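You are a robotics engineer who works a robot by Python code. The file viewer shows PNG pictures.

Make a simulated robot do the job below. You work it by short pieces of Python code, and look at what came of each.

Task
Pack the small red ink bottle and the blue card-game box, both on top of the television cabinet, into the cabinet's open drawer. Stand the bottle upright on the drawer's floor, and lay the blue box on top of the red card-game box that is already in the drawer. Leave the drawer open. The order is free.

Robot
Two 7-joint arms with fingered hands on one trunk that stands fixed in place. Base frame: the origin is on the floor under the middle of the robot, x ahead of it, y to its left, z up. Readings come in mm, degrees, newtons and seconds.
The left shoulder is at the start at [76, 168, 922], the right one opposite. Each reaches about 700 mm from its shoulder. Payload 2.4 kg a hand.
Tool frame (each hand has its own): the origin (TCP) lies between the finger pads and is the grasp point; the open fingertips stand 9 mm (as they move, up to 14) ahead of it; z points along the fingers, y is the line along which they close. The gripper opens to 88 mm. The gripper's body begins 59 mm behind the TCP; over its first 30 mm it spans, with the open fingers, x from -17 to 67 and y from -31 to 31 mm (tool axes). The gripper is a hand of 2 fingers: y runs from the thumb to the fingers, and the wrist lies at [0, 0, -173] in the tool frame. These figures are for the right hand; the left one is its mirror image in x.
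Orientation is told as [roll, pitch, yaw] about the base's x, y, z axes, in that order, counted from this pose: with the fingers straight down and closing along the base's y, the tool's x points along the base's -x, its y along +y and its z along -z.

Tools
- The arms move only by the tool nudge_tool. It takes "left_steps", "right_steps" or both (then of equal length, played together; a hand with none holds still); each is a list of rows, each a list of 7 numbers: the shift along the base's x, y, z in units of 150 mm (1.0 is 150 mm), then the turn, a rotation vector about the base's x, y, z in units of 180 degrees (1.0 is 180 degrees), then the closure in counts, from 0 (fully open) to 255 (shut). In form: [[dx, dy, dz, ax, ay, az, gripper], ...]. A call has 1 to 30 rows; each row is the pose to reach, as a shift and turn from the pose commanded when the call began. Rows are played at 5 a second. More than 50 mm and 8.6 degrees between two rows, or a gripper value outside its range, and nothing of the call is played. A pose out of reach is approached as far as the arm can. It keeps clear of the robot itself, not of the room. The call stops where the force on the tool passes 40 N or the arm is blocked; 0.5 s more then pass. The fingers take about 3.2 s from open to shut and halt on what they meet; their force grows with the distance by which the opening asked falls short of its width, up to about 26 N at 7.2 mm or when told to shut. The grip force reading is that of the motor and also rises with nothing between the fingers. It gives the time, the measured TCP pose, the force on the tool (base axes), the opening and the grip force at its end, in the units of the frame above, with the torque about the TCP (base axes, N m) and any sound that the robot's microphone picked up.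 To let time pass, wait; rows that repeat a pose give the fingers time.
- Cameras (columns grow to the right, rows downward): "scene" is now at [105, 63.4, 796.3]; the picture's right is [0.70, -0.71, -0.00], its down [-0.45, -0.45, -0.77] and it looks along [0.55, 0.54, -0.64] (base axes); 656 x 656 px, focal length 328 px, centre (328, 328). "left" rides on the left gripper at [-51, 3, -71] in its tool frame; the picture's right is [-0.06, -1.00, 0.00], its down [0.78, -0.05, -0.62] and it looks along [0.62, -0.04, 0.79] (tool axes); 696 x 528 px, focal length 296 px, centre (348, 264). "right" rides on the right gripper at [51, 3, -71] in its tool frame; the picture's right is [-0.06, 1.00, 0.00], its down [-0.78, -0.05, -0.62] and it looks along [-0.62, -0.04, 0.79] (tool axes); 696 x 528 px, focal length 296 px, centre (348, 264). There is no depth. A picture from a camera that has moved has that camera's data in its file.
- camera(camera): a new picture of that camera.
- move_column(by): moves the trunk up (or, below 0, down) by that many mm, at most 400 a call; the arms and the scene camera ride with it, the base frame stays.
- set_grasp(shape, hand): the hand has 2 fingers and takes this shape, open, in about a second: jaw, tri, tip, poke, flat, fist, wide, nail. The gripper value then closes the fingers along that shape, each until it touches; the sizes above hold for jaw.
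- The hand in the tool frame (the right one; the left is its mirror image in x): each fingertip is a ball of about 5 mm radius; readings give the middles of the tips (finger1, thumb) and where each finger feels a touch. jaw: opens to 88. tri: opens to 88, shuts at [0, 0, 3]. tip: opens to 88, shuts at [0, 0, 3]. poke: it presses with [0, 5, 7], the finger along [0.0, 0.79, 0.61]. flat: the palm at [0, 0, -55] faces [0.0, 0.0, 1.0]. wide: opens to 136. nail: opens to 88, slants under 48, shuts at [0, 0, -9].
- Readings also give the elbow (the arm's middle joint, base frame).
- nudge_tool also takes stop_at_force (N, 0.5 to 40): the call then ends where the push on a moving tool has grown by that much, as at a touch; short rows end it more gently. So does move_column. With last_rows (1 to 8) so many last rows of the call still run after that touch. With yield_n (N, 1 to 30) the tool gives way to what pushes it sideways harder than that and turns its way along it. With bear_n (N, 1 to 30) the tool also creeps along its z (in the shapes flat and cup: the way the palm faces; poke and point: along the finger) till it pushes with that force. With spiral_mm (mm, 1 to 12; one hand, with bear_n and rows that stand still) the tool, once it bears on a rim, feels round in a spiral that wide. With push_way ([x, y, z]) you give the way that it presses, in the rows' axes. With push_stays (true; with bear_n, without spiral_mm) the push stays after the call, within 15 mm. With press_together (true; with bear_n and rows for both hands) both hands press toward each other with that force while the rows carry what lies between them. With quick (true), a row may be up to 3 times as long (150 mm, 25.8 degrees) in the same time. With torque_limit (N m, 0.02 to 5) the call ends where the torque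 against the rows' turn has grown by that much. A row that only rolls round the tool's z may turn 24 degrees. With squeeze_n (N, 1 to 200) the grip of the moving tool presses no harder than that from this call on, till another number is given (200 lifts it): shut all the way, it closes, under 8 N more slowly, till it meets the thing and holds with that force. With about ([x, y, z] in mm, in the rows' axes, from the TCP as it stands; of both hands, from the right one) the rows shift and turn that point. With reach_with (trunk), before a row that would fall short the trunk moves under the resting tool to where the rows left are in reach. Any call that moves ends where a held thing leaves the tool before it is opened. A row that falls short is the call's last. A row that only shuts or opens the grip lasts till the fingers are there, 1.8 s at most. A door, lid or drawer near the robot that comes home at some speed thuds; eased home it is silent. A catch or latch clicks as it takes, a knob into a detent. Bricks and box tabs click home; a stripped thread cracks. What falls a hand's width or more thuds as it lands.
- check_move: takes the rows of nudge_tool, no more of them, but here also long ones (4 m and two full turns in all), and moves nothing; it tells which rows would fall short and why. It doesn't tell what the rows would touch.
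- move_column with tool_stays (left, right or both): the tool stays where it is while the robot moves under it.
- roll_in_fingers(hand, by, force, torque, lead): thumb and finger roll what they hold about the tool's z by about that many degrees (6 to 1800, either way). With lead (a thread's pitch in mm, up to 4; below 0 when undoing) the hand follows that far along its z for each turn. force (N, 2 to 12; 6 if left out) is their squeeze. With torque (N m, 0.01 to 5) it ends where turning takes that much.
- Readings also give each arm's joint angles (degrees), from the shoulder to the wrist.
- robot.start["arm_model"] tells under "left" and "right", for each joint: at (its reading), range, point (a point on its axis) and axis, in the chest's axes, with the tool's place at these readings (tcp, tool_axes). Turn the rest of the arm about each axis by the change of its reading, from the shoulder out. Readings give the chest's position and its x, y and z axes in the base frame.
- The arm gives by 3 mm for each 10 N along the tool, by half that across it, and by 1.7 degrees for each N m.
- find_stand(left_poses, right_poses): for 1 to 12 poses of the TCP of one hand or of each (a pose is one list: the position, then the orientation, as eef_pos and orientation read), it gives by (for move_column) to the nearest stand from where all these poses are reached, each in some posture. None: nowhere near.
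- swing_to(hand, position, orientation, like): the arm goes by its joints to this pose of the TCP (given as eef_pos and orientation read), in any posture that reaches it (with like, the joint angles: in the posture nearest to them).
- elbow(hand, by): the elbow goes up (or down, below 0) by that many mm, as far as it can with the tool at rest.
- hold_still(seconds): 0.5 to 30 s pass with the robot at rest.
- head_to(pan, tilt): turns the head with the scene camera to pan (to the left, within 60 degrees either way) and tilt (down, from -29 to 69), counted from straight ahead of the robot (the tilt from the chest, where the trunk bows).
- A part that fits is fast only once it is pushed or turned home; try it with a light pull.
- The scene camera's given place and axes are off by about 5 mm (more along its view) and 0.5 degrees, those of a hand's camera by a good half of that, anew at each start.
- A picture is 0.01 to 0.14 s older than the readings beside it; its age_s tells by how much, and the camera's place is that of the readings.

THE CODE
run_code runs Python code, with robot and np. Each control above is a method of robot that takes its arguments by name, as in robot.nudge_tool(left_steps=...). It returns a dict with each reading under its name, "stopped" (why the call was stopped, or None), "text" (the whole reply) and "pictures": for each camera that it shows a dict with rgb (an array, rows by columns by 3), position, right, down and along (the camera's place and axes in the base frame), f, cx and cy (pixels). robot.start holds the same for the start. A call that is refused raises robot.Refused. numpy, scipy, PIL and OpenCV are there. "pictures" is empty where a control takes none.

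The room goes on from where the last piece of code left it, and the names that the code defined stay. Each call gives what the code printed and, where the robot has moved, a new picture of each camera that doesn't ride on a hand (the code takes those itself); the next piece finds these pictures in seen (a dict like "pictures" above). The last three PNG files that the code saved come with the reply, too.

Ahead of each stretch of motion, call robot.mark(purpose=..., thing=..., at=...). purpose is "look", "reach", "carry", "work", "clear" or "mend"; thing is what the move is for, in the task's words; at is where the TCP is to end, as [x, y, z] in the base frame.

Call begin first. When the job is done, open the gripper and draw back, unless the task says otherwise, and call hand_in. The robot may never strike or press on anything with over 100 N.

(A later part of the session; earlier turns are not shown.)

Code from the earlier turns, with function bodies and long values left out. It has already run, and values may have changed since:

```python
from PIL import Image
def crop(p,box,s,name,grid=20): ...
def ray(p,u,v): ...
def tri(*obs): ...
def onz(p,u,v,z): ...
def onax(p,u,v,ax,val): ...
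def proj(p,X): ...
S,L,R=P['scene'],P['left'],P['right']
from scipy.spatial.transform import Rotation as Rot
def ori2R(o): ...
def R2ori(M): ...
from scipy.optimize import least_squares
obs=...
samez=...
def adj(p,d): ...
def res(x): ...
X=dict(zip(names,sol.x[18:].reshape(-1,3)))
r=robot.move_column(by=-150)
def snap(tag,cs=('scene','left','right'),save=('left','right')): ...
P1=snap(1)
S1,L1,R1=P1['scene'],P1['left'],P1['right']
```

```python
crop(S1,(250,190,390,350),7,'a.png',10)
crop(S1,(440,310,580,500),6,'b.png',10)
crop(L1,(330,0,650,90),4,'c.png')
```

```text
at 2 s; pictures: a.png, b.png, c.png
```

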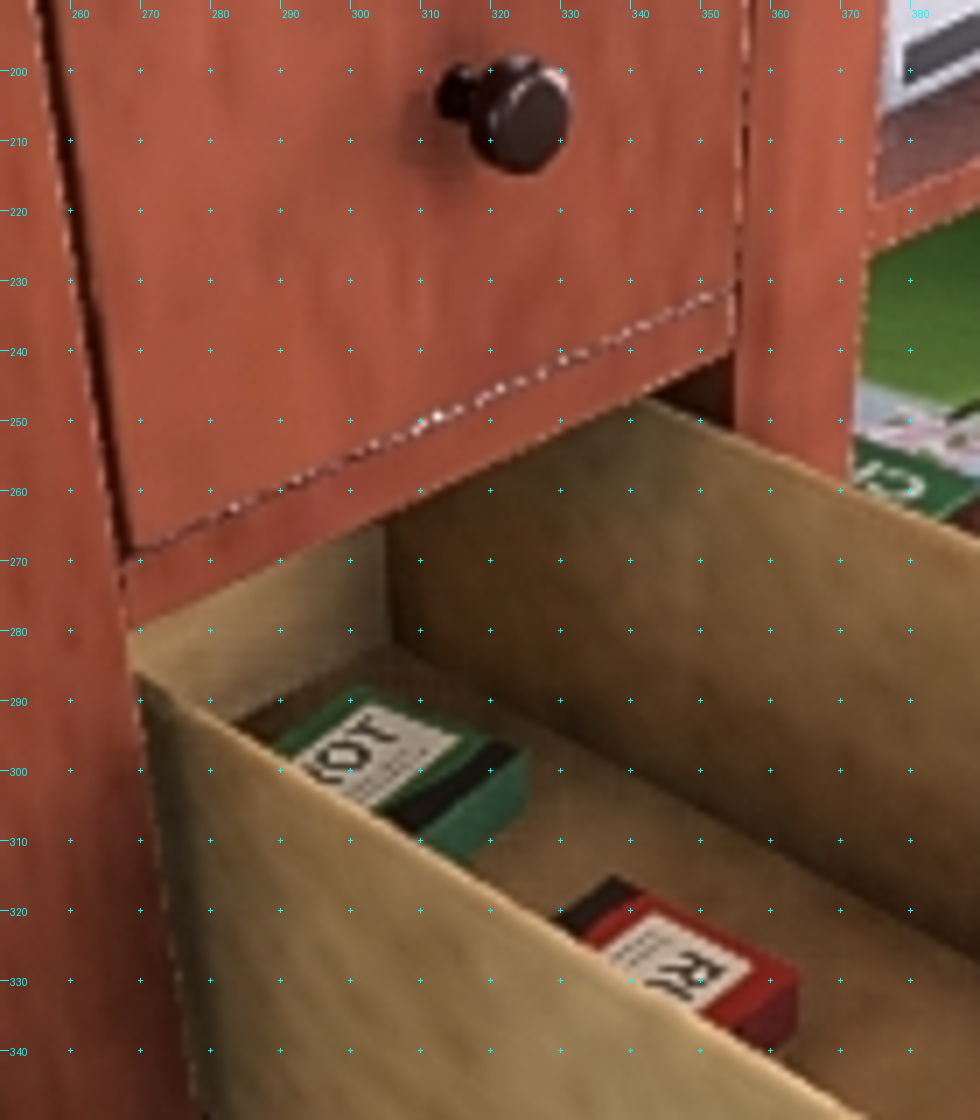

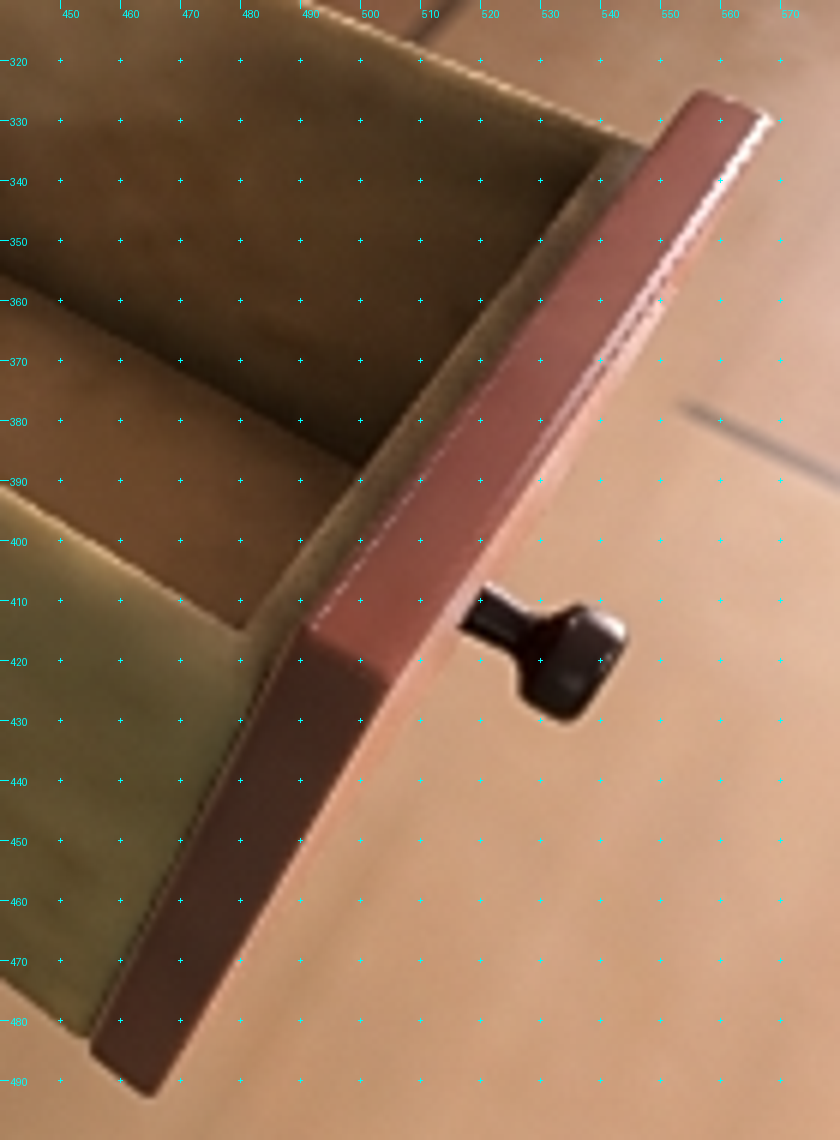

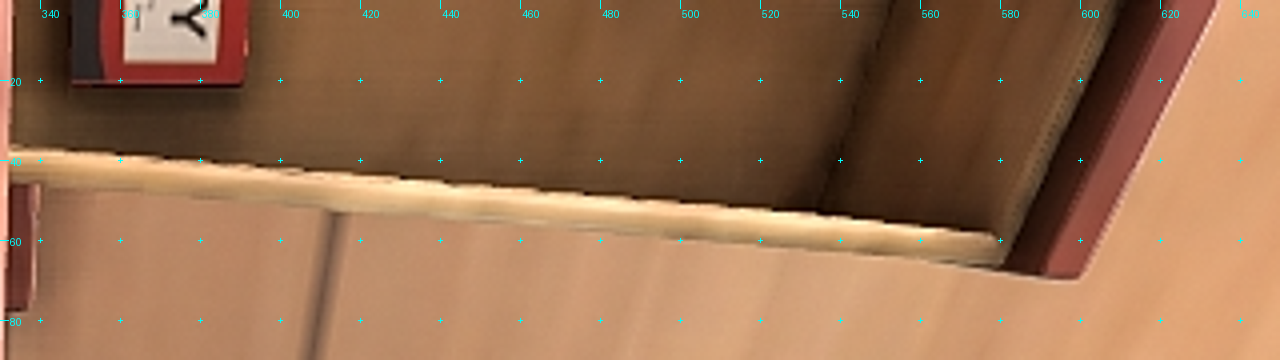

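```python
views={'S':('s',S),'L':('l',L),'R':('r',R),'S1':('s',S1),'L1':('l',L1),'R1':('r',R1)}
add={
'cab':[('S1',189,121),('L1',325,181)],
'cap':[('S1',193.7,45.8),('L1',98.6,58.8)],
'b_nl':[('S1',134.8,79.2)],
'b_nr':[('S1',161.5,81.2),('L1',1.5,70)],
'b_nrb':[('S1',167,100.8),('L1',34,66.7)],
'r_f+':[('S1',337.7,315),('R1',588.3,135.5)],
'r_f-':[('S1',364.3,328.7),('R1',549.3,140)],
'r_n+':[('L1',347.8,20.7),('R1',611.3,71.3)],
'r_n-':[('L1',390.8,20.5),('R1',566.5,76.3)],
'rl_f-':[('S1',357.5,328),('R1',556.3,136.3)],
'rl_f+':[('S1',343.5,320.2),('R1',579.3,134)],
'rl_n+':[('L1',360.7,15.7),('R1',597.5,76.5)],
'rl_n-':[('L1',384,15.7),('R1',572.7,79.7)],
'df_n':[('S1',505.5,424),('R1',404.3,72.3),('L1',600,69.8)],
'df_f':[('S1',569,329.3),('R1',397.5,217.5)],
'df_nb':[('S1',465.5,493.3),('R1',390.5,61.5)],
'uknob':[('S1',324.7,206.7)],
'dknob':[('S1',535.7,420.3),('R1',381,141.5)],
'dw_n':[('S1',480.5,415),('R1',420.5,79),('L1',579,58.3)],
'dw_f':[('S1',540,334.3),('R1',412,208.5)],
'g_f-':[('S1',325.3,297.5),('R1',618.5,147.5)],
'ud_f':[('S1',355,231),('R1',645,212.3)],
'ud_n':[('S1',268.5,269.7)],
}
for k,v in add.items(): obs[k]=obs[k]+v
obs['label']+= [('S1',473.5,55),('R1',655,482)]
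def adjc(p,d):
    B=np.array([p['right'],p['down'],p['along']]).T
    return adj(p,np.concatenate([B@d[:3],B@d[3:]]))
sig={'s':(4,0.4),'l':(2.5,0.3),'r':(2.5,0.3)};idx={'s':0,'l':1,'r':2}
def BA(show=True):
    global X,CAL
    names=list(obs);vn=list(views);nv=len(vn)
    X0=np.concatenate([tri(*[(views[c][1],u,v) for c,u,v in obs[n]])[0] for n in names])
    def res(x):
        cs={c:adjc(p,x[6*idx[k]:6*idx[k]+6]+x[18+6*i:24+6*i]) for i,(c,(k,p)) in enumerate(views.items())}
        X=dict(zip(names,x[18+6*nv:].reshape(-1,3)));r=[]
        for n in names:
            for c,u,v in obs[n]: r+=list((proj(cs[c],X[n])-[u,v])/0.6)
        for c,i in idx.items(): r+=list(x[6*i:6*i+3]/sig[c][0])+list(x[6*i+3:6*i+6]/sig[c][1])
        r+=list((x[18:18+6*nv].reshape(-1,6)/[.4,.4,.4,.08,.08,.08]).ravel())
        for g in samez:
            z=np.array([X[n][2] for n in g]);r+=list((z-z.mean())/0.5)
        r+=list((X['df_n']-X['df_nb'])[:2]/0.5)
        return np.array(r)
    sol=least_squares(res,np.concatenate([np.zeros(18+6*nv),X0]))
    CAL=sol.x[:18].reshape(3,6);X=dict(zip(names,sol.x[18+6*nv:].reshape(-1,3)))
    print(sol.cost,np.round(CAL,2).tolist())
    if show:
        for n in names: print(n,X[n])
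BA()
def cal(p,k): return adjc(p,CAL[idx[k]])
S1a,L1a,R1a=cal(S1,'s'),cal(L1,'l'),cal(R1,'r');Sa,La,Ra=cal(S,'s'),cal(L,'l'),cal(R,'r')
xf=X['dw_f'][0]
print('floor',[onax(R1a,*uv,0,xf) for uv in((414,176.5),(640,162))],[onax(S1a,*uv,0,xf) for uv in((306,282),(440,355),(500,388.5))])
print('red bottom',onax(R1a,543,136.5,1,X['r_f-'][1]),onax(S1a,364,337.3,1,X['r_f-'][1]))
print('bottle shoulder',[onz(L1a,*uv,646) for uv in((78,7.5),(140,13),(110,96),(160,100),(72,17),(78,33),(98,85))])
print('bottle low',[onz(L1a,*uv,613) for uv in((178,25),(191,85))])
print('heights',[onax(S1a,*uv,1,497) for uv in((205,64),(210,105))],[onax(S1a,*uv,1,504) for uv in((197,59.5),(196,45))])
print('top underside',onax(S1a,199,176,1,X['cab'][1]))
```

```text
30.29593333307942 [[-0.97, -1.06, -4.91, -0.21, -0.39, 0.07], [-0.56, -0.52, 0.52, 0.14, -0.18, -0.25], [0.08, 0.39, 1.27, -0.24, -0.25, 0.16]]
cab [272.5 408.3 609.1]
cap [350.6 517.5 665.2]
b_nl [338.4 695.2 630.6]
b_nr [337.8 602.1 630.9]
b_nrb [337.9 600.7 609.5]
r_f+ [475.1 404.1 272.5]
r_f- [479.1 341.2 272.5]
r_n+ [383.3 397.9 272.5]
r_n- [386.5 334.9 272.4]
rl_f- [473.  351.  272.4]
rl_f+ [471.8 387.2 272.4]
rl_n+ [389.3 380.1 272.6]
rl_n- [391.4 345.5 272.4]
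df_n [352.3  72.3 389.6]
df_f [545.   72.2 389.8]
df_nb [352.5  72.1 245.9]
uknob [450.1 410.4 484.4]
dknob [449.6  51.5 316.8]
dw_n [362.1  95.1 371.3]
dw_f [540.   97.4 370.9]
g_f- [498.  462.1 275.4]
ud_f [546.7 431.6 410.6]
ud_n [351.3 431.4 410.8]
label [870.7 436.3 654.8]
floor [array([540. , 122.1, 247.1]), array([540. , 543. , 244.7])] [array([540. , 569.1, 246.4]), array([540. , 217.1, 249. ]), array([540. , 110.7, 248.3])]
red bottom [479.2 341.2 252.5] [480.4 341.2 251.3]
bottle shoulder [array([369.7, 531.4, 646. ]), array([369.6, 501.1, 646. ]), array([330.5, 532.1, 646. ]), array([330.4, 503.7, 646. ]), array([365.7, 536.3, 646. ]), array([359.2, 536.4, 646. ]), array([335.8, 536.6, 646. ])]
bottle low [array([365.5, 498.2, 613. ]), array([334.3, 498.5, 613. ])]
heights [array([348.5, 497. , 649.3]), array([344.8, 497. , 611. ])] [array([343.6, 504. , 653.3]), array([345.9, 504. , 665.7])]
top underside [269.2 408.3 561.7]
at 2 s; pictures: none, as the robot has not moved
```

```python
from scipy.interpolate import PchipInterpolator
st=robot.camera(camera='scene'); 
cur=dict(p=np.array([317.5,391.3,771.9]),R=ori2R([0,0,0.1]),g=0)
def gcount(mm): return float(np.clip(255*(1-mm/88),0,255))
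def plan(wps,vmax=38,wmax=7.5,start=None,ease=(True,True)):
    """wps: list of (pos, orientation, grip count); smooth path with eased ends"""
    s0=start or cur
    Q=[np.r_[0,0,0,0,0,0,s0['g']]]
    for p,o,g in wps:
        rv=Rot.from_matrix(ori2R(o)@s0['R'].T).as_rotvec(degrees=True)
        Q.append(np.r_[np.array(p,float)-s0['p'],rv,g])
    Q=np.array(Q,float)
    cost=lambda D: np.maximum(np.linalg.norm(D[:,:3],axis=1)/vmax,np.linalg.norm(D[:,3:6],axis=1)/wmax)
    u=np.r_[0,np.cumsum(np.maximum(cost(np.diff(Q,axis=0)),1e-3))]
    f=PchipInterpolator(u,Q);uu=np.linspace(0,u[-1],2000);s=np.r_[0,np.cumsum(cost(np.diff(f(uu),axis=0)))]
    for n in range(1,80):
        w=np.ones(n);k=np.arange(n)
        if ease[0]: w=np.minimum(w,(k+1)/3)
        if ease[1]: w=np.minimum(w,(n-k-0.3)/3.5)
        if w.sum()>=s[-1]: break
    q=f(np.interp(np.cumsum(w)/w.sum()*s[-1],s,uu))
    return [[*(a[:3]/150),*(a[3:6]/180),float(np.clip(a[6],0,255))] for a in q]
def tol(rows): return [[float(x) for x in r] for r in rows]
def go(rows,**kw):
    global last
    r=robot.nudge_tool(left_steps=tol(rows),**kw);last=r
    cur['p']=np.array(r['left_eef_pos'],float);cur['R']=ori2R(r['left_orientation']);cur['g']=rows[-1][6]
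    print('\n'.join(l for l in r['text'].splitlines() if not l.startswith('right_')));print('stopped',r['stopped'])
    return r
g0=gcount(66)
w_in=[([345,500,725],[0,0,0],g0*0.8),([350.3,517.3,680],[0,0,0],g0),([350.3,517.3,630],[0,0,0],g0)]
w_car=[([351,512,668],[0,0,0],g0),([375,420,685],[0,0,0],g0),([412,300,640],[0,0,0],g0),([438,215,480],[0,0,0],g0),([440,205,390],[0,0,0],g0),([440,205,270],[0,0,0],g0)]
rows=plan(w_in+w_car,vmax=45);print(len(rows));print(robot.check_move(left_steps=tol(rows))['text'])
```

```text
23
every row is in reach
left fingertips at the last pose, as now bent (base frame): [[439.0, 253.0, 267.0], [439.0, 154.0, 267.0]]
at 2 s; pictures: scene
```

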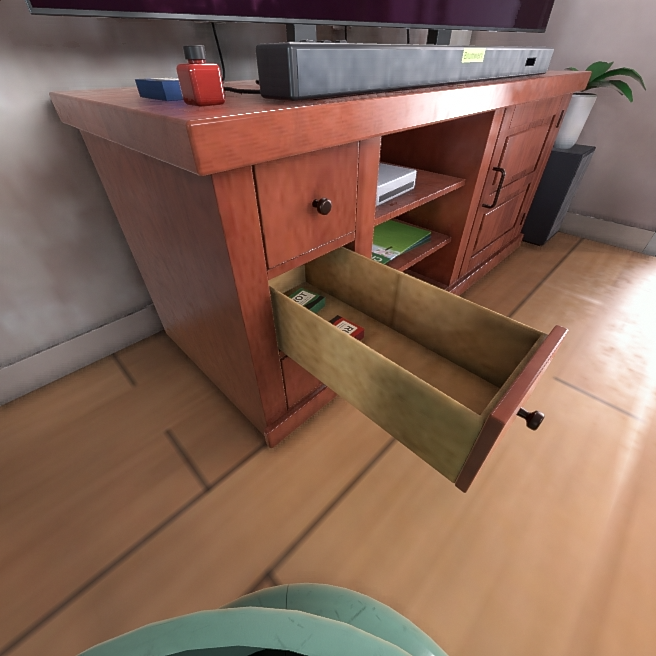

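```python
rows=plan(w_in,vmax=32)
print(np.array(rows)[:,:3]*150+cur['p'])
robot.mark(purpose='reach',thing='small red ink bottle',at=[350,517,630])
r=go(rows)
P2=snap(2,save=('left',))
```

```text
[[319.9 401.  771.6]
 [324.6 420.4 769.3]
 [331.5 448.6 761.3]
 [338.1 474.5 747.7]
 [344.1 496.9 728.6]
 [348.7 512.2 703.2]
 [350.3 517.3 673.9]
 [350.3 517.3 650.6]
 [350.3 517.3 636. ]
 [350.3 517.3 630. ]]
time: 5.6
left_eef_pos: [349.2, 516.4, 631.2]
left_orientation: [0.0, 0.0, 0.0]
left_ft_force: [0.3, -0.5, -0.2]
left_torque: [-0.02, -0.01, 0.02]
left_finger_gap: 63.2
left_grip_force: 0.1
left_shape: jaw
left_fingertips: [[0.6, 37.4, 2.8], [-0.5, -38.3, 2.6]]
left_joint angles: [46.2, 105.8, -33.8, 85.5, -74.8, 82.2, -103.2]
left_elbow: [109.8, 429.1, 830.0]
left joints allow a turn about the tool's z of: [70.0, -320.0]
trunk travel left (down, up): [-5.0, 845.0]
chest position: [99.0, 1.5, 776.1]
chest axes: [[0.9241, -0.0007, -0.3822], [0.0, 1.0, -0.0018], [0.3822, 0.0017, 0.9241]]
head pan, tilt: [44.8, 39.2]
stopped None
at 6 s; pictures: scene, left2.png
```

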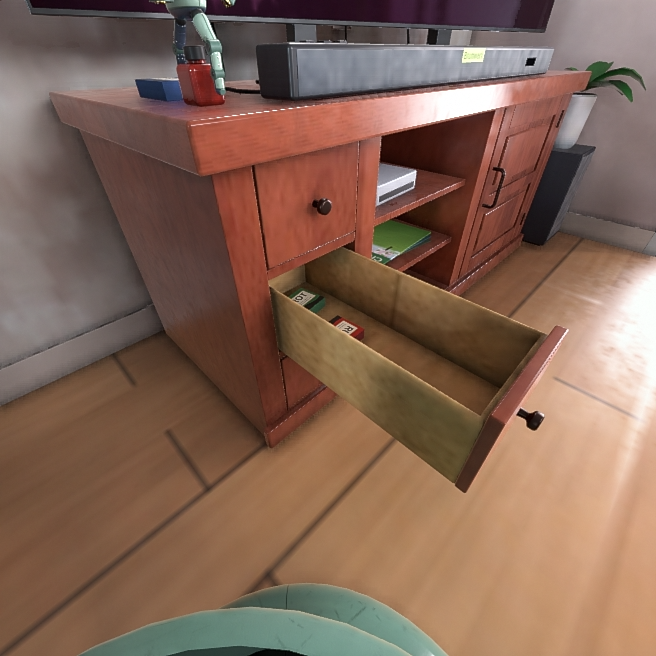

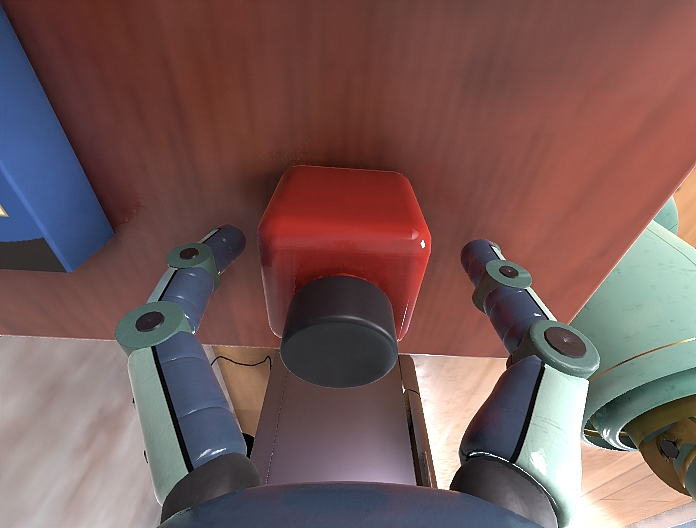

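```python
L2=P2['left'];views['L2']=('l',L2)
obs['cap']+=[('L2',338.8,351)];obs['b_nr']+=[('L2',68,272)];obs['b_nrb']+=[('L2',115,234)]
BA()
L2a=cal(L2,'l')
print([onz(L2a,*uv,665.3) for uv in((280,349),(398,356),(337,388),(340,318))])
print([onz(L2a,*uv,646) for uv in((258,232),(431,243),(270,325),(408,330))])
print([onz(L2a,*uv,610.5) for uv in((295,165),(398,171))])
print('blue bottom edge',onz(L2a,115,234,609.3),onz(L2a,15,0,609.3))
crop(P2['scene'],(120,0,270,120),7,'a.png',10)
```

```text
31.847753139483434 [[-0.84, -0.66, -5.08, -0.24, -0.49, 0.03], [-0.72, -0.45, 0.13, 0.04, -0.16, -0.31], [0.07, 0.15, 1.42, -0.2, -0.19, 0.1]]
cab [271.8 408.5 608.7]
cap [350.  518.4 664.5]
b_nl [337.4 696.1 630.3]
b_nr [337.  602.7 630.8]
b_nrb [337.  601.6 609. ]
r_f+ [474.1 404.5 272. ]
r_f- [478.2 341.6 272. ]
r_n+ [382.3 398.3 271.9]
r_n- [385.6 335.2 271.9]
rl_f- [472.  351.4 271.9]
rl_f+ [470.9 387.6 271.9]
rl_n+ [388.3 380.4 272.1]
rl_n- [390.4 345.8 271.9]
df_n [351.8  72.3 389.4]
df_f [544.3  72.6 389.5]
df_nb [352.   72.2 245.6]
uknob [449.2 410.7 483.9]
dknob [449.1  51.8 316.4]
dw_n [361.6  95.2 371.1]
dw_f [539.4  97.8 370.6]
g_f- [496.9 462.5 274.9]
ud_f [545.7 432.  410.2]
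ud_n [350.3 431.6 410.4]
label [870.1 437.4 654.1]
[array([350.9, 530. , 665.3]), array([350.3, 506.5, 665.3]), array([337.2, 518.2, 665.3]), array([360.7, 518.7, 665.3])]
[array([365.3, 537.2, 646. ]), array([365. , 499.2, 646. ]), array([334.6, 537.6, 646. ]), array([335.2, 498.6, 646. ])]
[array([367.4, 534.3, 610.5]), array([367.7, 502.5, 610.5])]
blue bottom edge [337.1 601.4 609.3] [401.4 597.6 609.3]
at 6 s; pictures: a.png
```

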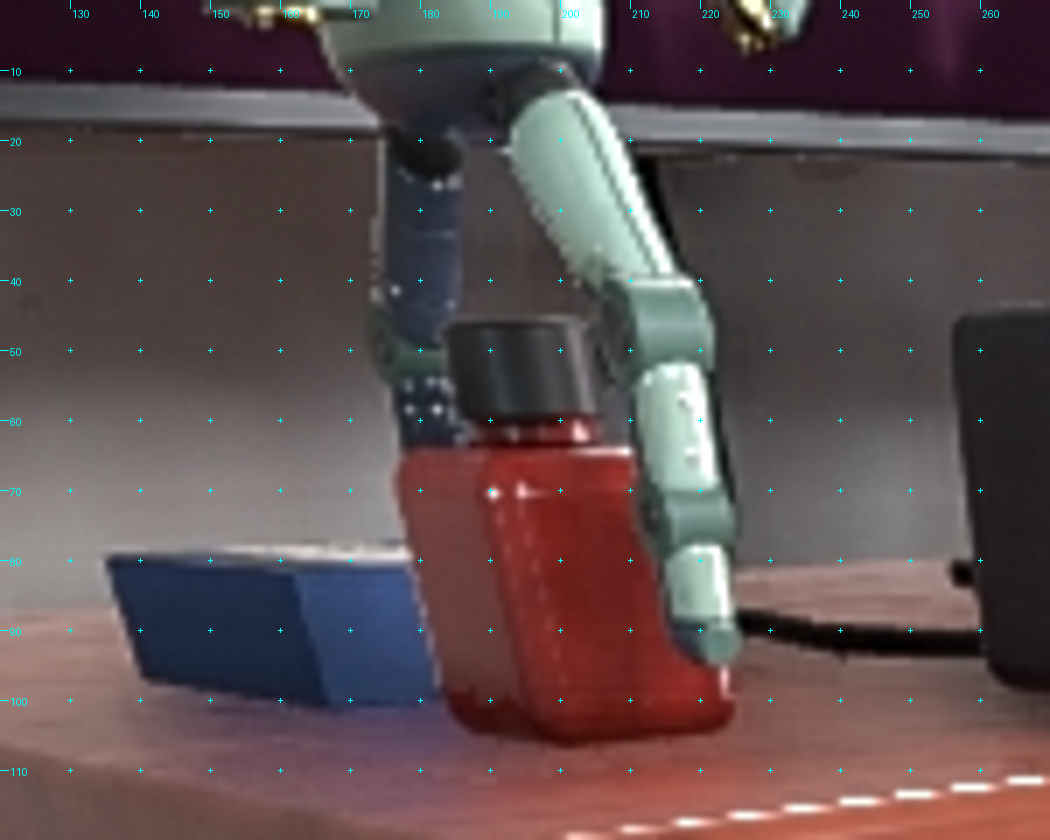

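```python
robot.mark(purpose='reach',thing='small red ink bottle',at=[350,518,632])
d=[0.8/150,2/150,1/150,0,0,0]
r=go([d+[gcount(56)],d+[255]],squeeze_n=15)
P3=snap(3,cs=('left',),save=('left',))
```

```text
time: 7.8
left_eef_pos: [350.3, 518.2, 631.6]
left_orientation: [0.0, 0.0, 0.1]
left_ft_force: [-0.3, 0.1, 0.1]
left_torque: [0.04, 0.02, -0.01]
left_finger_gap: 34.5
left_grip_force: 15.0
left_shape: jaw
left_fingertips: [[0.2, 24.2, 2.3], [-0.1, -20.8, 2.1]]
left_touch: [[-0.2, 22.6, 3.0], [0.1, -17.9, 2.9]]
left_joint angles: [45.9, 105.4, -33.0, 84.8, -75.1, 82.7, -103.4]
left_elbow: [111.4, 432.8, 831.0]
left joints allow a turn about the tool's z of: [70.0, -320.0]
trunk travel left (down, up): [-5.0, 845.0]
chest position: [99.1, 1.6, 776.1]
chest axes: [[0.9241, -0.0007, -0.3822], [0.0, 1.0, -0.0019], [0.3822, 0.0018, 0.9241]]
head pan, tilt: [44.8, 39.2]
stopped None
at 8 s; pictures: scene, left3.png
```

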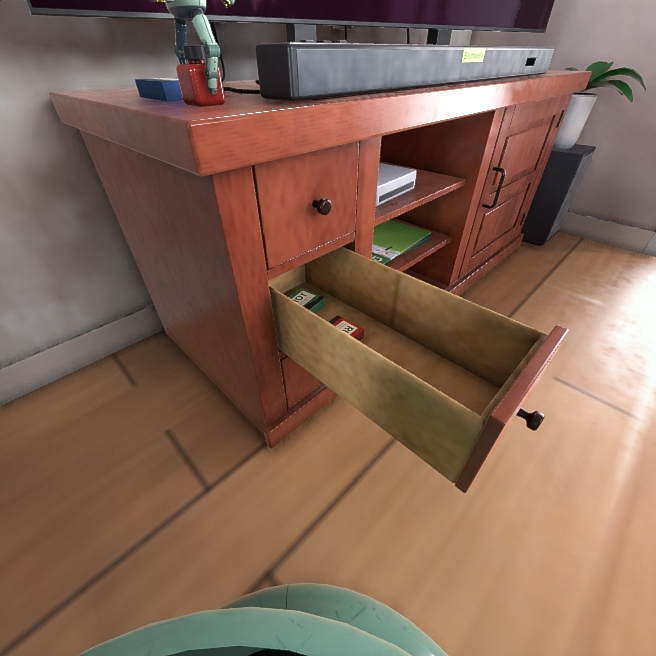

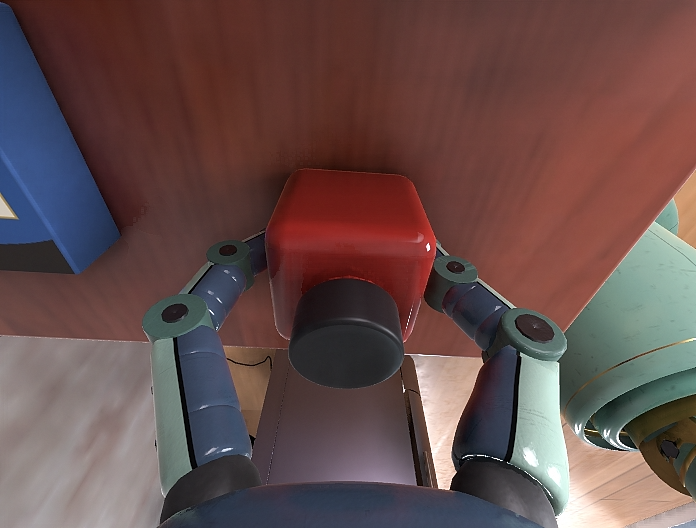

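```python
w_car=[([351,513,668],[0,0,0],255),([375,420,688],[0,0,0],255),([412,295,640],[0,0,0],255),([438,213,480],[0,0,0],255),([440,205,385],[0,0,0],255)]
rows=plan(w_car,vmax=32)
print(len(rows),robot.check_move(left_steps=tol(rows))['text'])
robot.mark(purpose='carry',thing='small red ink bottle',at=[440,205,273])
r=go(rows)
P4=snap(4)
```

```text
20 every row is in reach
left fingertips at the last pose, as now bent (base frame): [[440.0, 229.0, 381.0], [440.0, 184.0, 381.0]]
time: 12.2
left_eef_pos: [442.0, 205.7, 385.2]
left_orientation: [-0.1, 0.0, 0.1]
left_ft_force: [-0.7, 0.0, -0.8]
left_torque: [-0.03, -0.01, 0.0]
left_finger_gap: 34.6
left_grip_force: 15.4
left_shape: jaw
left_fingertips: [[0.0, 25.3, 2.9], [-0.2, -19.9, 2.8]]
left_touch: [[-0.2, 21.9, 3.0], [1.0, -17.8, 3.1]]
left_joint angles: [-62.3, 144.6, 31.5, 96.5, -92.2, 34.3, -30.0]
left_elbow: [343.4, 312.7, 767.7]
left joints allow a turn about the tool's z of: [140.0, -200.0]
trunk travel left (down, up): [-5.0, 845.0]
chest position: [99.6, 0.4, 776.3]
chest axes: [[0.9234, -0.0003, -0.3837], [0.0, 1.0, -0.0009], [0.3837, 0.0008, 0.9234]]
head pan, tilt: [44.8, 39.2]
stopped None
at 12 s; pictures: scene, left4.png, right4.png
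```

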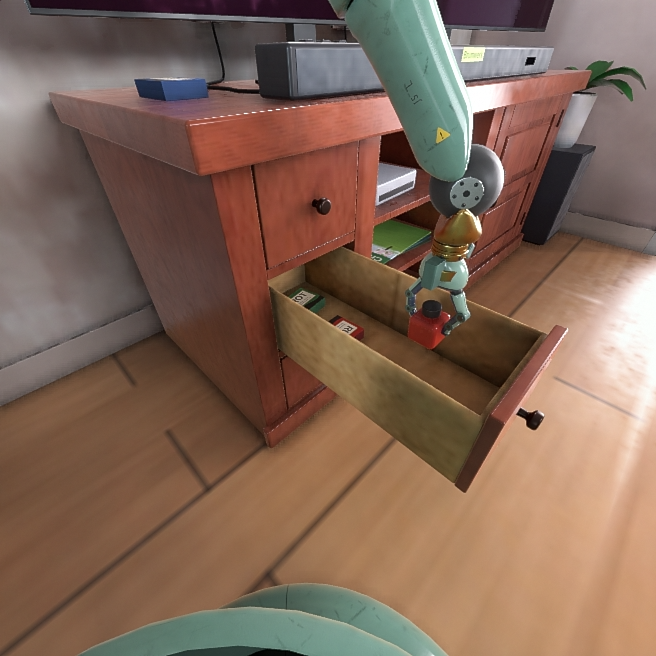

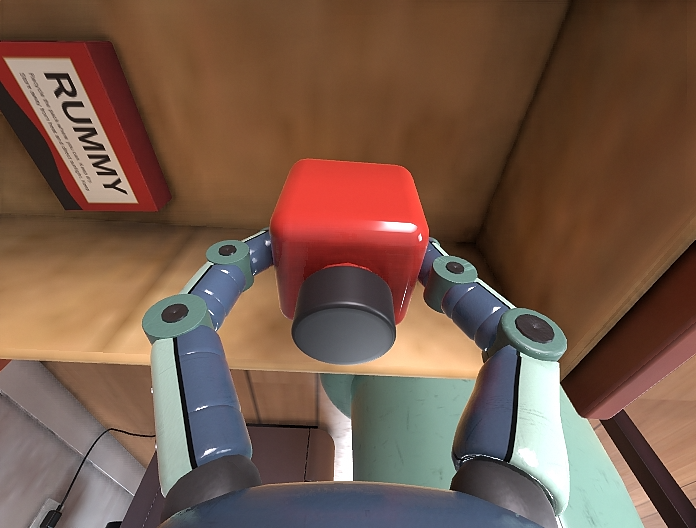

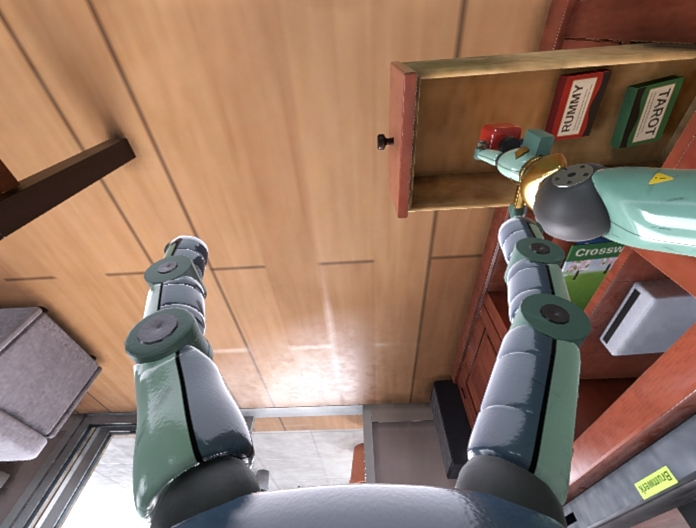

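```python
crop(P3['left'],(240,140,460,400),4,'a.png',20)
crop(P4['left'],(240,140,460,400),4,'b.png',20)
crop(P4['scene'],(380,130,520,360),5,'c.png',20)
```

```text
at 12 s; pictures: a.png, b.png, c.png
```

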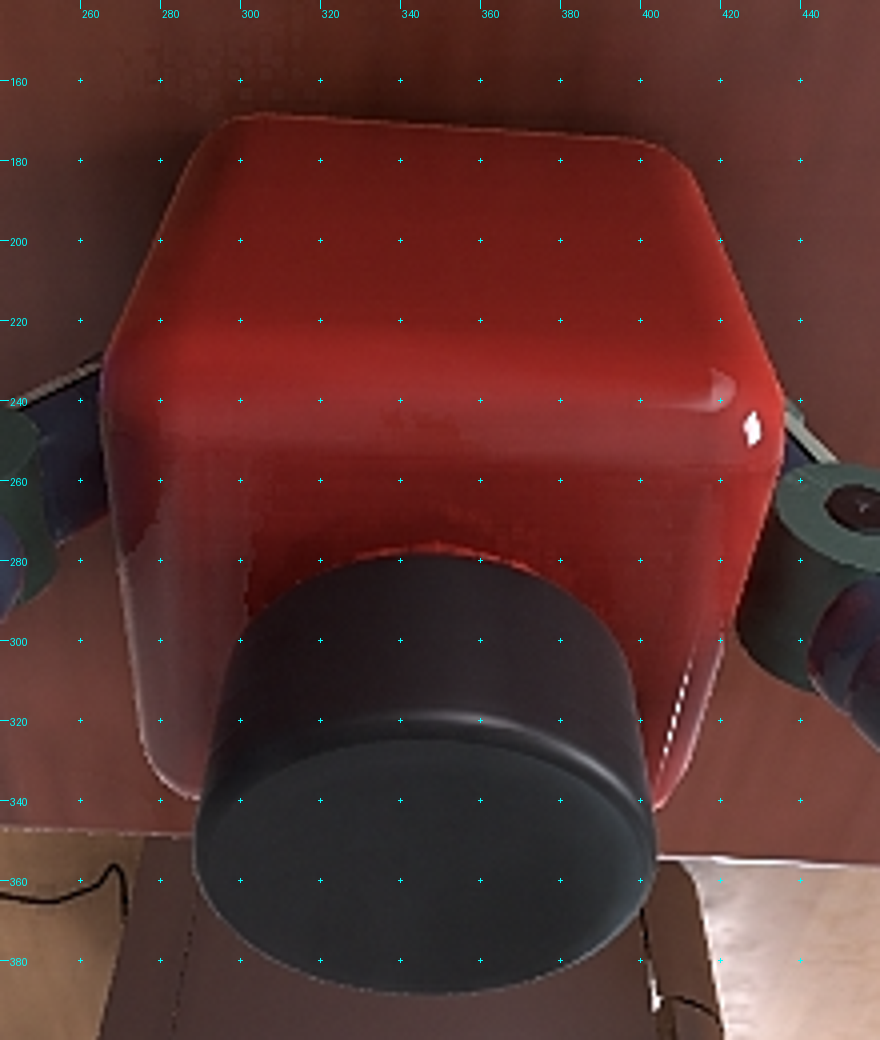

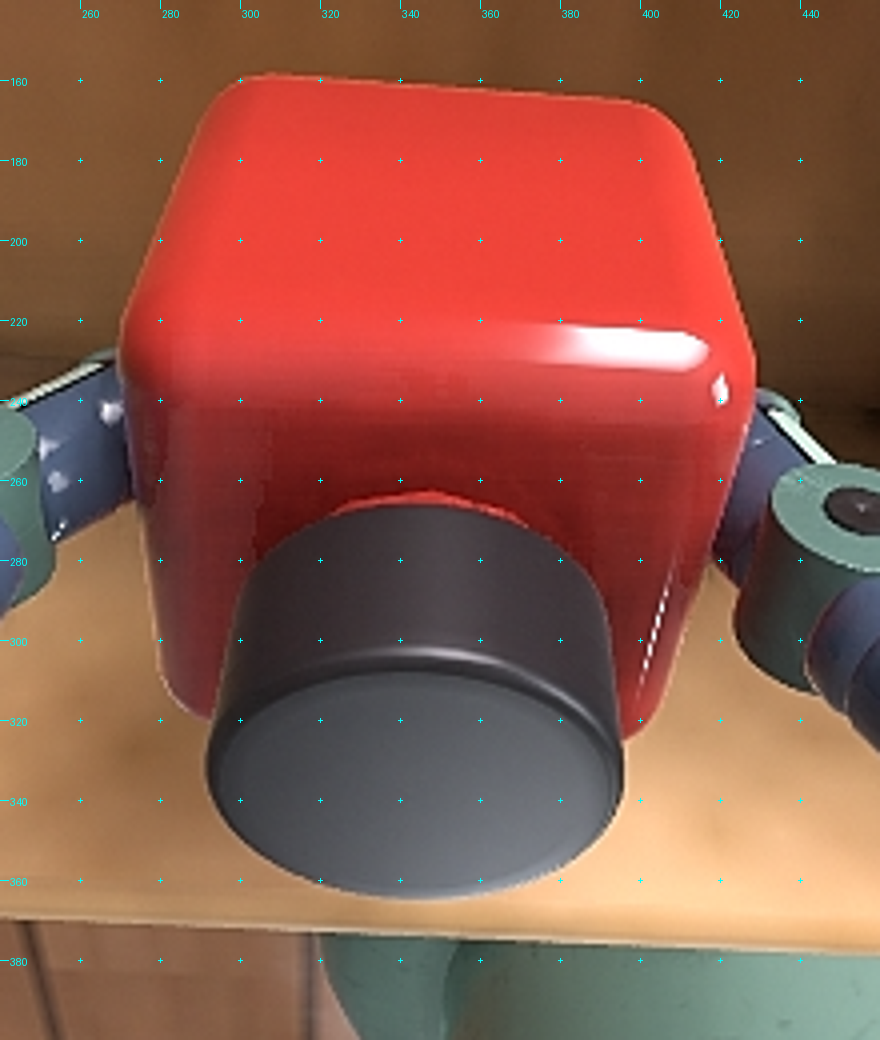

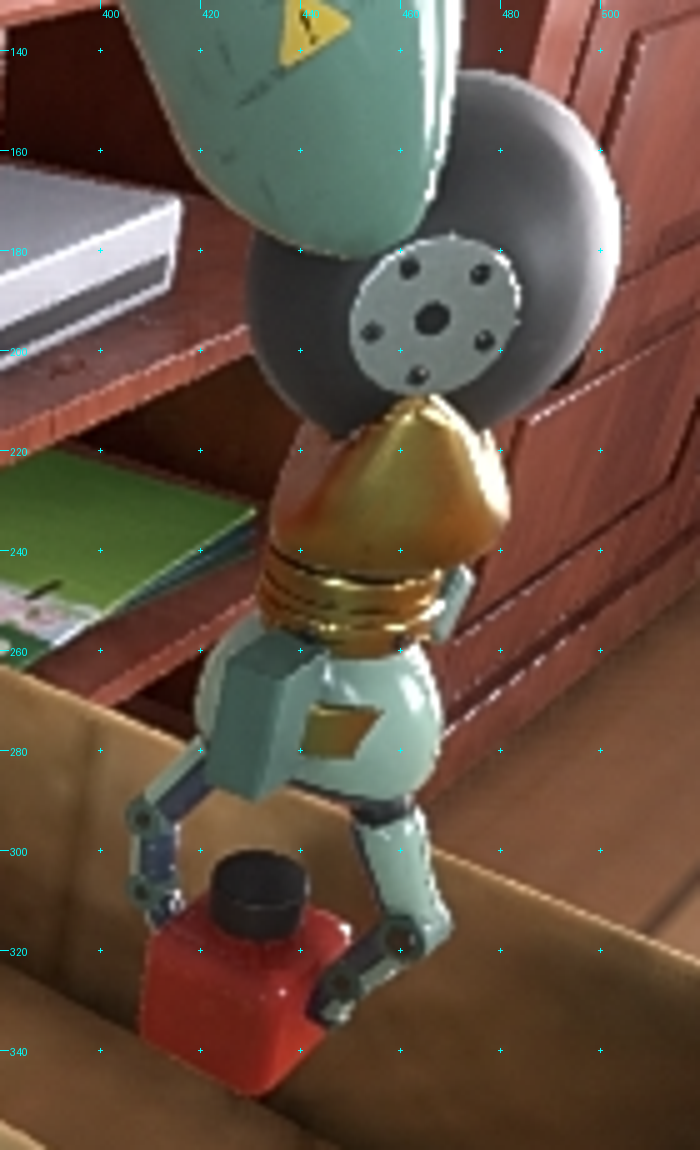

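```python
import itertools
from scipy.spatial import ConvexHull
def sph(n=400):
    i=np.arange(n)+.5;ph=np.arccos(1-2*i/n);th=np.pi*(1+5**.5)*i
    return np.c_[np.cos(th)*np.sin(ph),np.sin(th)*np.sin(ph),np.cos(ph)]
def projm(p,Xs):
    d=Xs-p['position'];z=d@p['along'];return np.c_[p['cx']+p['f']*(d@p['right'])/z,p['cy']+p['f']*(d@p['down'])/z]
def hulld(pts,q):
    e=ConvexHull(pts).equations;return (np.array(q)@e[:,:2].T+e[:,2]).max(1)
def bmodel(w,h,rr,rc,h0,h1):
    body=np.concatenate([sph()*rr+[a*(w/2-rr),b*(w/2-rr),c] for a in(-1,1) for b in(-1,1) for c in(rr,h-rr)])
    t=np.linspace(0,2*np.pi,90);cap=np.concatenate([np.c_[rc*np.cos(t),rc*np.sin(t),0*t+z] for z in(h0,h1)])
    return body,cap
c4=lambda L_:[(240+x/4,140+y/4) for x,y in L_]
b3=c4([(260,114),(450,127),(630,139),(690,170),(735,275),(783,400),(778,470),(735,620),(690,765),(165,785),(140,730),(120,570),(101,390),(150,250),(200,145)])
k3=c4([(425,552),(300,582),(230,670),(193,850),(260,950),(425,995),(600,945),(657,850),(632,680),(560,585)])
b4=c4([(270,74),(450,87),(630,100),(685,135),(720,240),(754,350),(748,420),(705,570),(660,705),(182,708),(160,660),(140,510),(118,350),(165,205),(210,105)])
k4=c4([(425,505),(310,525),(240,590),(206,765),(270,862),(415,899),(570,858),(624,770),(608,620),(540,535)])
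L3a=cal(P3['left'],'l');L4a=cal(P4['left'],'l');S4a=cal(P4['scene'],'s');R4a=cal(P4['right'],'r')
def bres(p,pose,shape,b,k):
    body,cap=bmodel(*shape);M=Rot.from_rotvec(pose[3:],degrees=True).as_matrix()
    return np.r_[hulld(projm(p,body@M.T+pose[:3]),b),hulld(projm(p,cap@M.T+pose[:3]),k)]
s=least_squares(lambda x:bres(L3a,np.r_[x[0],x[1],609,0,0,x[2]],x[3:],b3,k3),[350,518,0,39,40,4,12,44,56]);print(s.x,s.cost);shape=s.x[3:]
s=least_squares(lambda x:bres(L4a,x,shape,b4,k4),[442,205.7,358,0,0,0.]);print(s.x,s.cost,s.x[:3]-cur['p'])
crop(P4['left'],(0,20,240,260),4,'a.png',20)
crop(P4['right'],(460,100,620,250),6,'b.png',10)
crop(P4['scene'],(125,65,225,110),10,'c.png',10)
```

```text
[349.4 518.4  -0.   40.1  40.6   5.9  11.9  44.4  55.9] 1.6107821862520397
[441.5 204.7 357.2  -1.   -3.9   0.1] 2.678544929717739 [ -0.5  -1.  -28. ]
at 12 s; pictures: a.png, b.png, c.png
```

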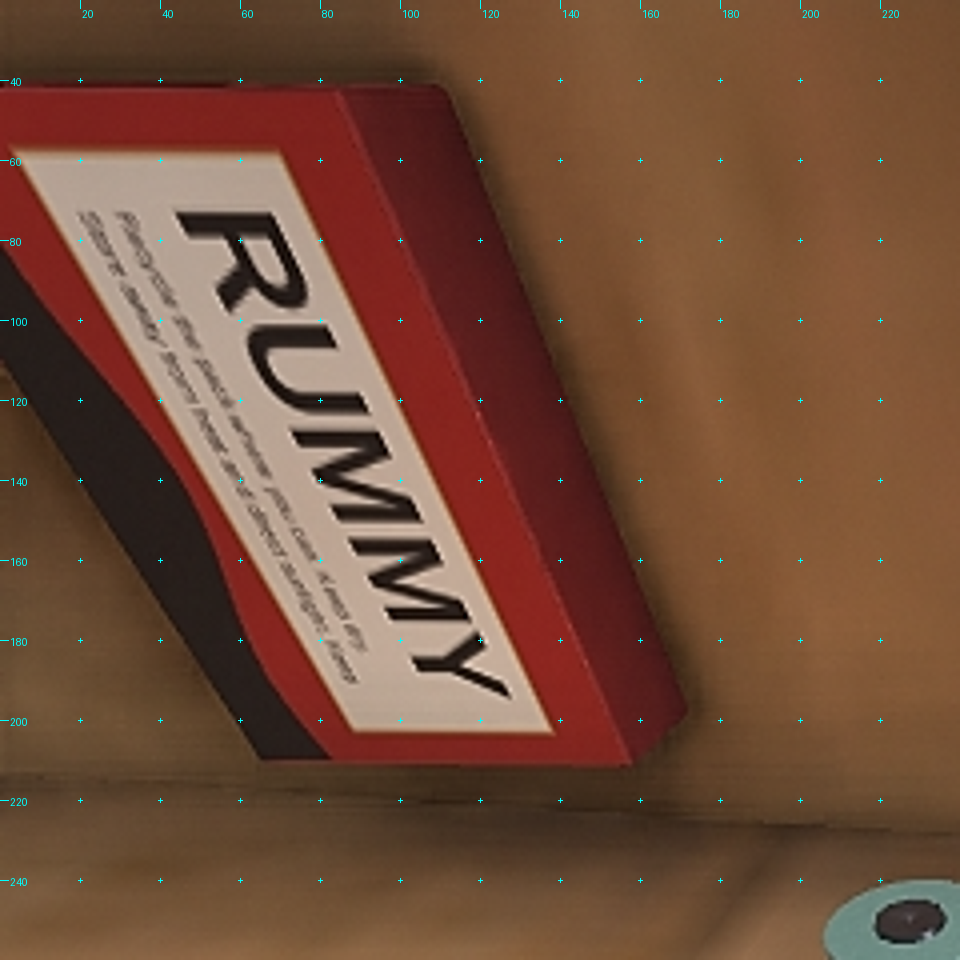

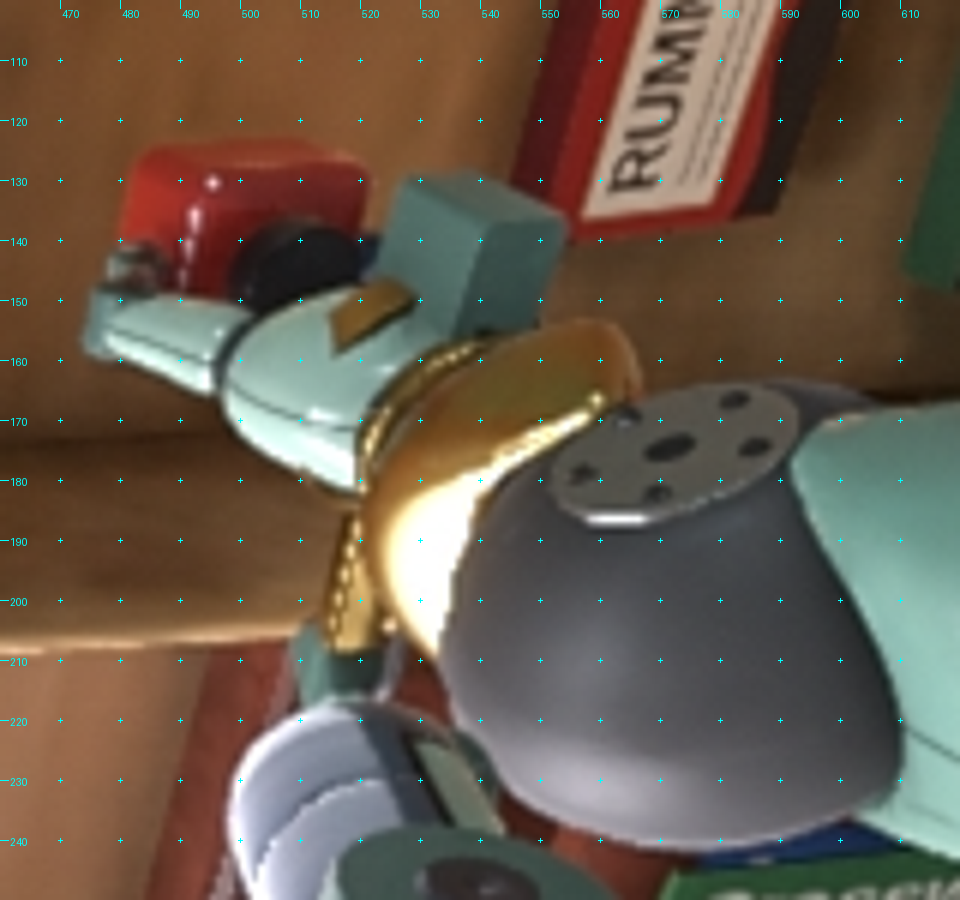

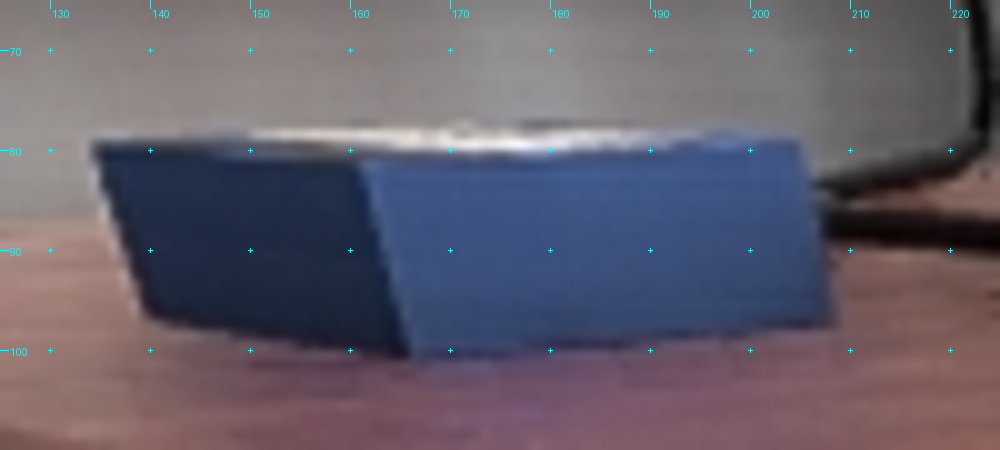

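```python
views['L4']=('l',P4['left']);views['S4']=('s',P4['scene']);views['L3']=('l',P3['left'])
for k,v in {'r_f-':(84,42.5),'r_n-':(158,211.5),'r_n+':(65,209.7),'rl_f-':(70,57.7),'rl_f+':(2.5,57),'rl_n-':(138.7,203.5),'rl_n+':(88,202.7)}.items(): obs[k]+=[('L4',*v)]
obs['r_f-b']=[('L4',111,41.5),('R1',543,136.5),('S1',364,337.3)]
obs['b_nl']+=[('S4',134,79.2)];obs['b_nr']+=[('S4',160.8,81.2),('L3',76,274)];obs['b_nrb']+=[('S4',166.2,100.9),('L3',121,235.5)]
obs['b_frb']=[('S4',208.8,97.5),('L3',21,5)]
BA()
L3a=cal(P3['left'],'l');L4a=cal(P4['left'],'l');S4a=cal(P4['scene'],'s');R4a=cal(P4['right'],'r')
print('floor',onax(L4a,172,197.5,1,X['r_n-'][1]),onax(L4a,111,41.5,1,X['r_f-'][1]))
print('near wall floor line',[onz(L4a,*uv,250) for uv in((0,213),(240,228),(478,243))])
print('near wall top',[onz(L4a,*uv,371) for uv in((0,357),(240,369),(460,378))])
T=cur['p']
for n,a,b in (('blk top -y outer',(437,265.5),(540,138.7)),('blk top +y outer',(426.5,261),(555,136)),('blk bot -y outer',(430.5,289.5),(527,129.5)),('wrist disc',(466.5,193.7),(571.5,174.5)),('cam',(473,245),(512,207))):
    x,e=tri((S4a,*a),(R4a,*b));print(n,x-T,e)
for zz,u0,u1,v in ((75,419,468.5,273),(100,432,468,250),(120,434,482,234),(173,429,504,182)):
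    c=T+[0,0,zz];out=[]
    for u in(u0,u1):
        o,d=ray(S4a,u,v);n=np.cross(d,[0,0,1]);out.append(abs((c-o)@n/np.linalg.norm(n)))
    print(zz,proj(S4a,c),np.array(out))
```

```text
41.40222729929893 [[-1.26, 0.24, -5.3, -0.2, -0.37, 0.05], [-1.38, -0.76, 0.67, 0.17, -0.13, -0.29], [-0.48, 1.06, 1.04, -0.2, -0.27, 0.14]]
cab [272.2 409.  608. ]
cap [350.4 519.  663.9]
b_nl [338.1 696.3 629.7]
b_nr [337.6 602.9 630.2]
b_nrb [337.6 602.1 608.4]
r_f+ [475.4 404.4 270.8]
r_f- [480.2 341.4 270.6]
r_n+ [383.5 398.7 271. ]
r_n- [386.5 335.  270.8]
rl_f- [473.4 351.3 270.7]
rl_f+ [471.3 386.1 270.7]
rl_n+ [389.7 380.7 270.8]
rl_n- [391.6 346.1 270.8]
df_n [352.6  71.7 387.6]
df_f [546.2  71.6 387.7]
df_nb [352.8  71.4 243.4]
uknob [450.8 411.3 482.7]
dknob [450.3  50.8 314.5]
dw_n [362.4  94.7 369.2]
dw_f [541.2  97.  368.8]
g_f- [498.7 463.  273.2]
ud_f [547.8 432.6 408.7]
ud_n [351.4 432.3 408.9]
label [872.7 437.1 654. ]
r_f-b [480.2 341.4 249.1]
b_frb [402.1 599.7 608.3]
floor [386.6 335.  249.7] [480.2 341.4 248.7]
near wall floor line [array([364.6, 472.8, 250. ]), array([363.3, 288.1, 250. ]), array([361.9,  92. , 250. ])]
near wall top [array([358.7, 368.8, 371. ]), array([356.3, 254.5, 371. ]), array([355.9, 141.8, 371. ])]
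blk top -y outer [-34.1  -7.6  98.3] [0.1, 0.1]
blk top +y outer [-36.5   4.5 100.4] [0.5, 0.5]
blk bot -y outer [-35.4  -7.2  68.7] [0.2, 0.2]
wrist disc [-26.6 -16.  171.9] [0.3, 0.3]
cam [ 44.6 -10.8  94.6] [1.4, 1.4]
75 [442.6 270.8] [25.8 27.9]
100 [447.4 251.1] [16.6 20.6]
120 [451.6 234. ] [18.  29.5]
173 [464.2 182.3] [33.1 34.5]
at 12 s; pictures: none, as the robot has not moved
```

```python
rows=plan([([440,203,289],[0.8,3.8,0],255)],vmax=32)
print(len(rows),robot.check_move(left_steps=tol(rows))['text'])
robot.mark(purpose='carry',thing='small red ink bottle',at=[440,203,277])
r=go(rows)
P5=snap(5,save=('right',))
crop(P5['left'],(240,140,460,400),4,'b.png',20)
```

```text
6 left hand would fall short: row 2, 3, 4, 5, 6 (row 2: joint 1, 2 at its end (1 is at the shoulder); short by 9.0 mm and 0.0 degrees; another posture of the arm reaches the last pose; with reach_with the robot looks for a place from which the rows are in reach)
left fingertips at the last pose, as now bent (base frame): [[438.0, 228.0, 286.0], [438.0, 183.0, 285.0]]
time: 13.0
left_eef_pos: [439.9, 206.7, 365.6]
left_orientation: [0.1, 1.2, -0.2]
left_ft_force: [-0.3, -0.1, -0.5]
left_torque: [0.0, -0.02, 0.01]
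left_finger_gap: 34.6
left_grip_force: 14.9
left_shape: jaw
left_fingertips: [[0.0, 25.3, 2.9], [-0.2, -19.9, 2.8]]
left_touch: [[0.4, 22.0, 3.7], [-0.9, -18.1, 3.8]]
left_joint angles: [-66.3, 146.2, 32.0, 92.4, -90.4, 33.4, -32.5]
left_elbow: [348.6, 305.0, 752.6]
left hand out of reach, approached as far as the arm can: row 2 (row 2: joint 1, 2 at its end (1 is at the shoulder); short by 8.0 mm and 0.0 degrees)
left joints allow a turn about the tool's z of: [140.0, -200.0]
trunk travel left (down, up): [-5.0, 845.0]
chest position: [99.6, 0.3, 776.3]
chest axes: [[0.9234, -0.0003, -0.3838], [0.0, 1.0, -0.0008], [0.3838, 0.0008, 0.9234]]
head pan, tilt: [44.8, 39.2]
stopped None
at 13 s; pictures: scene, right5.png, b.png
```

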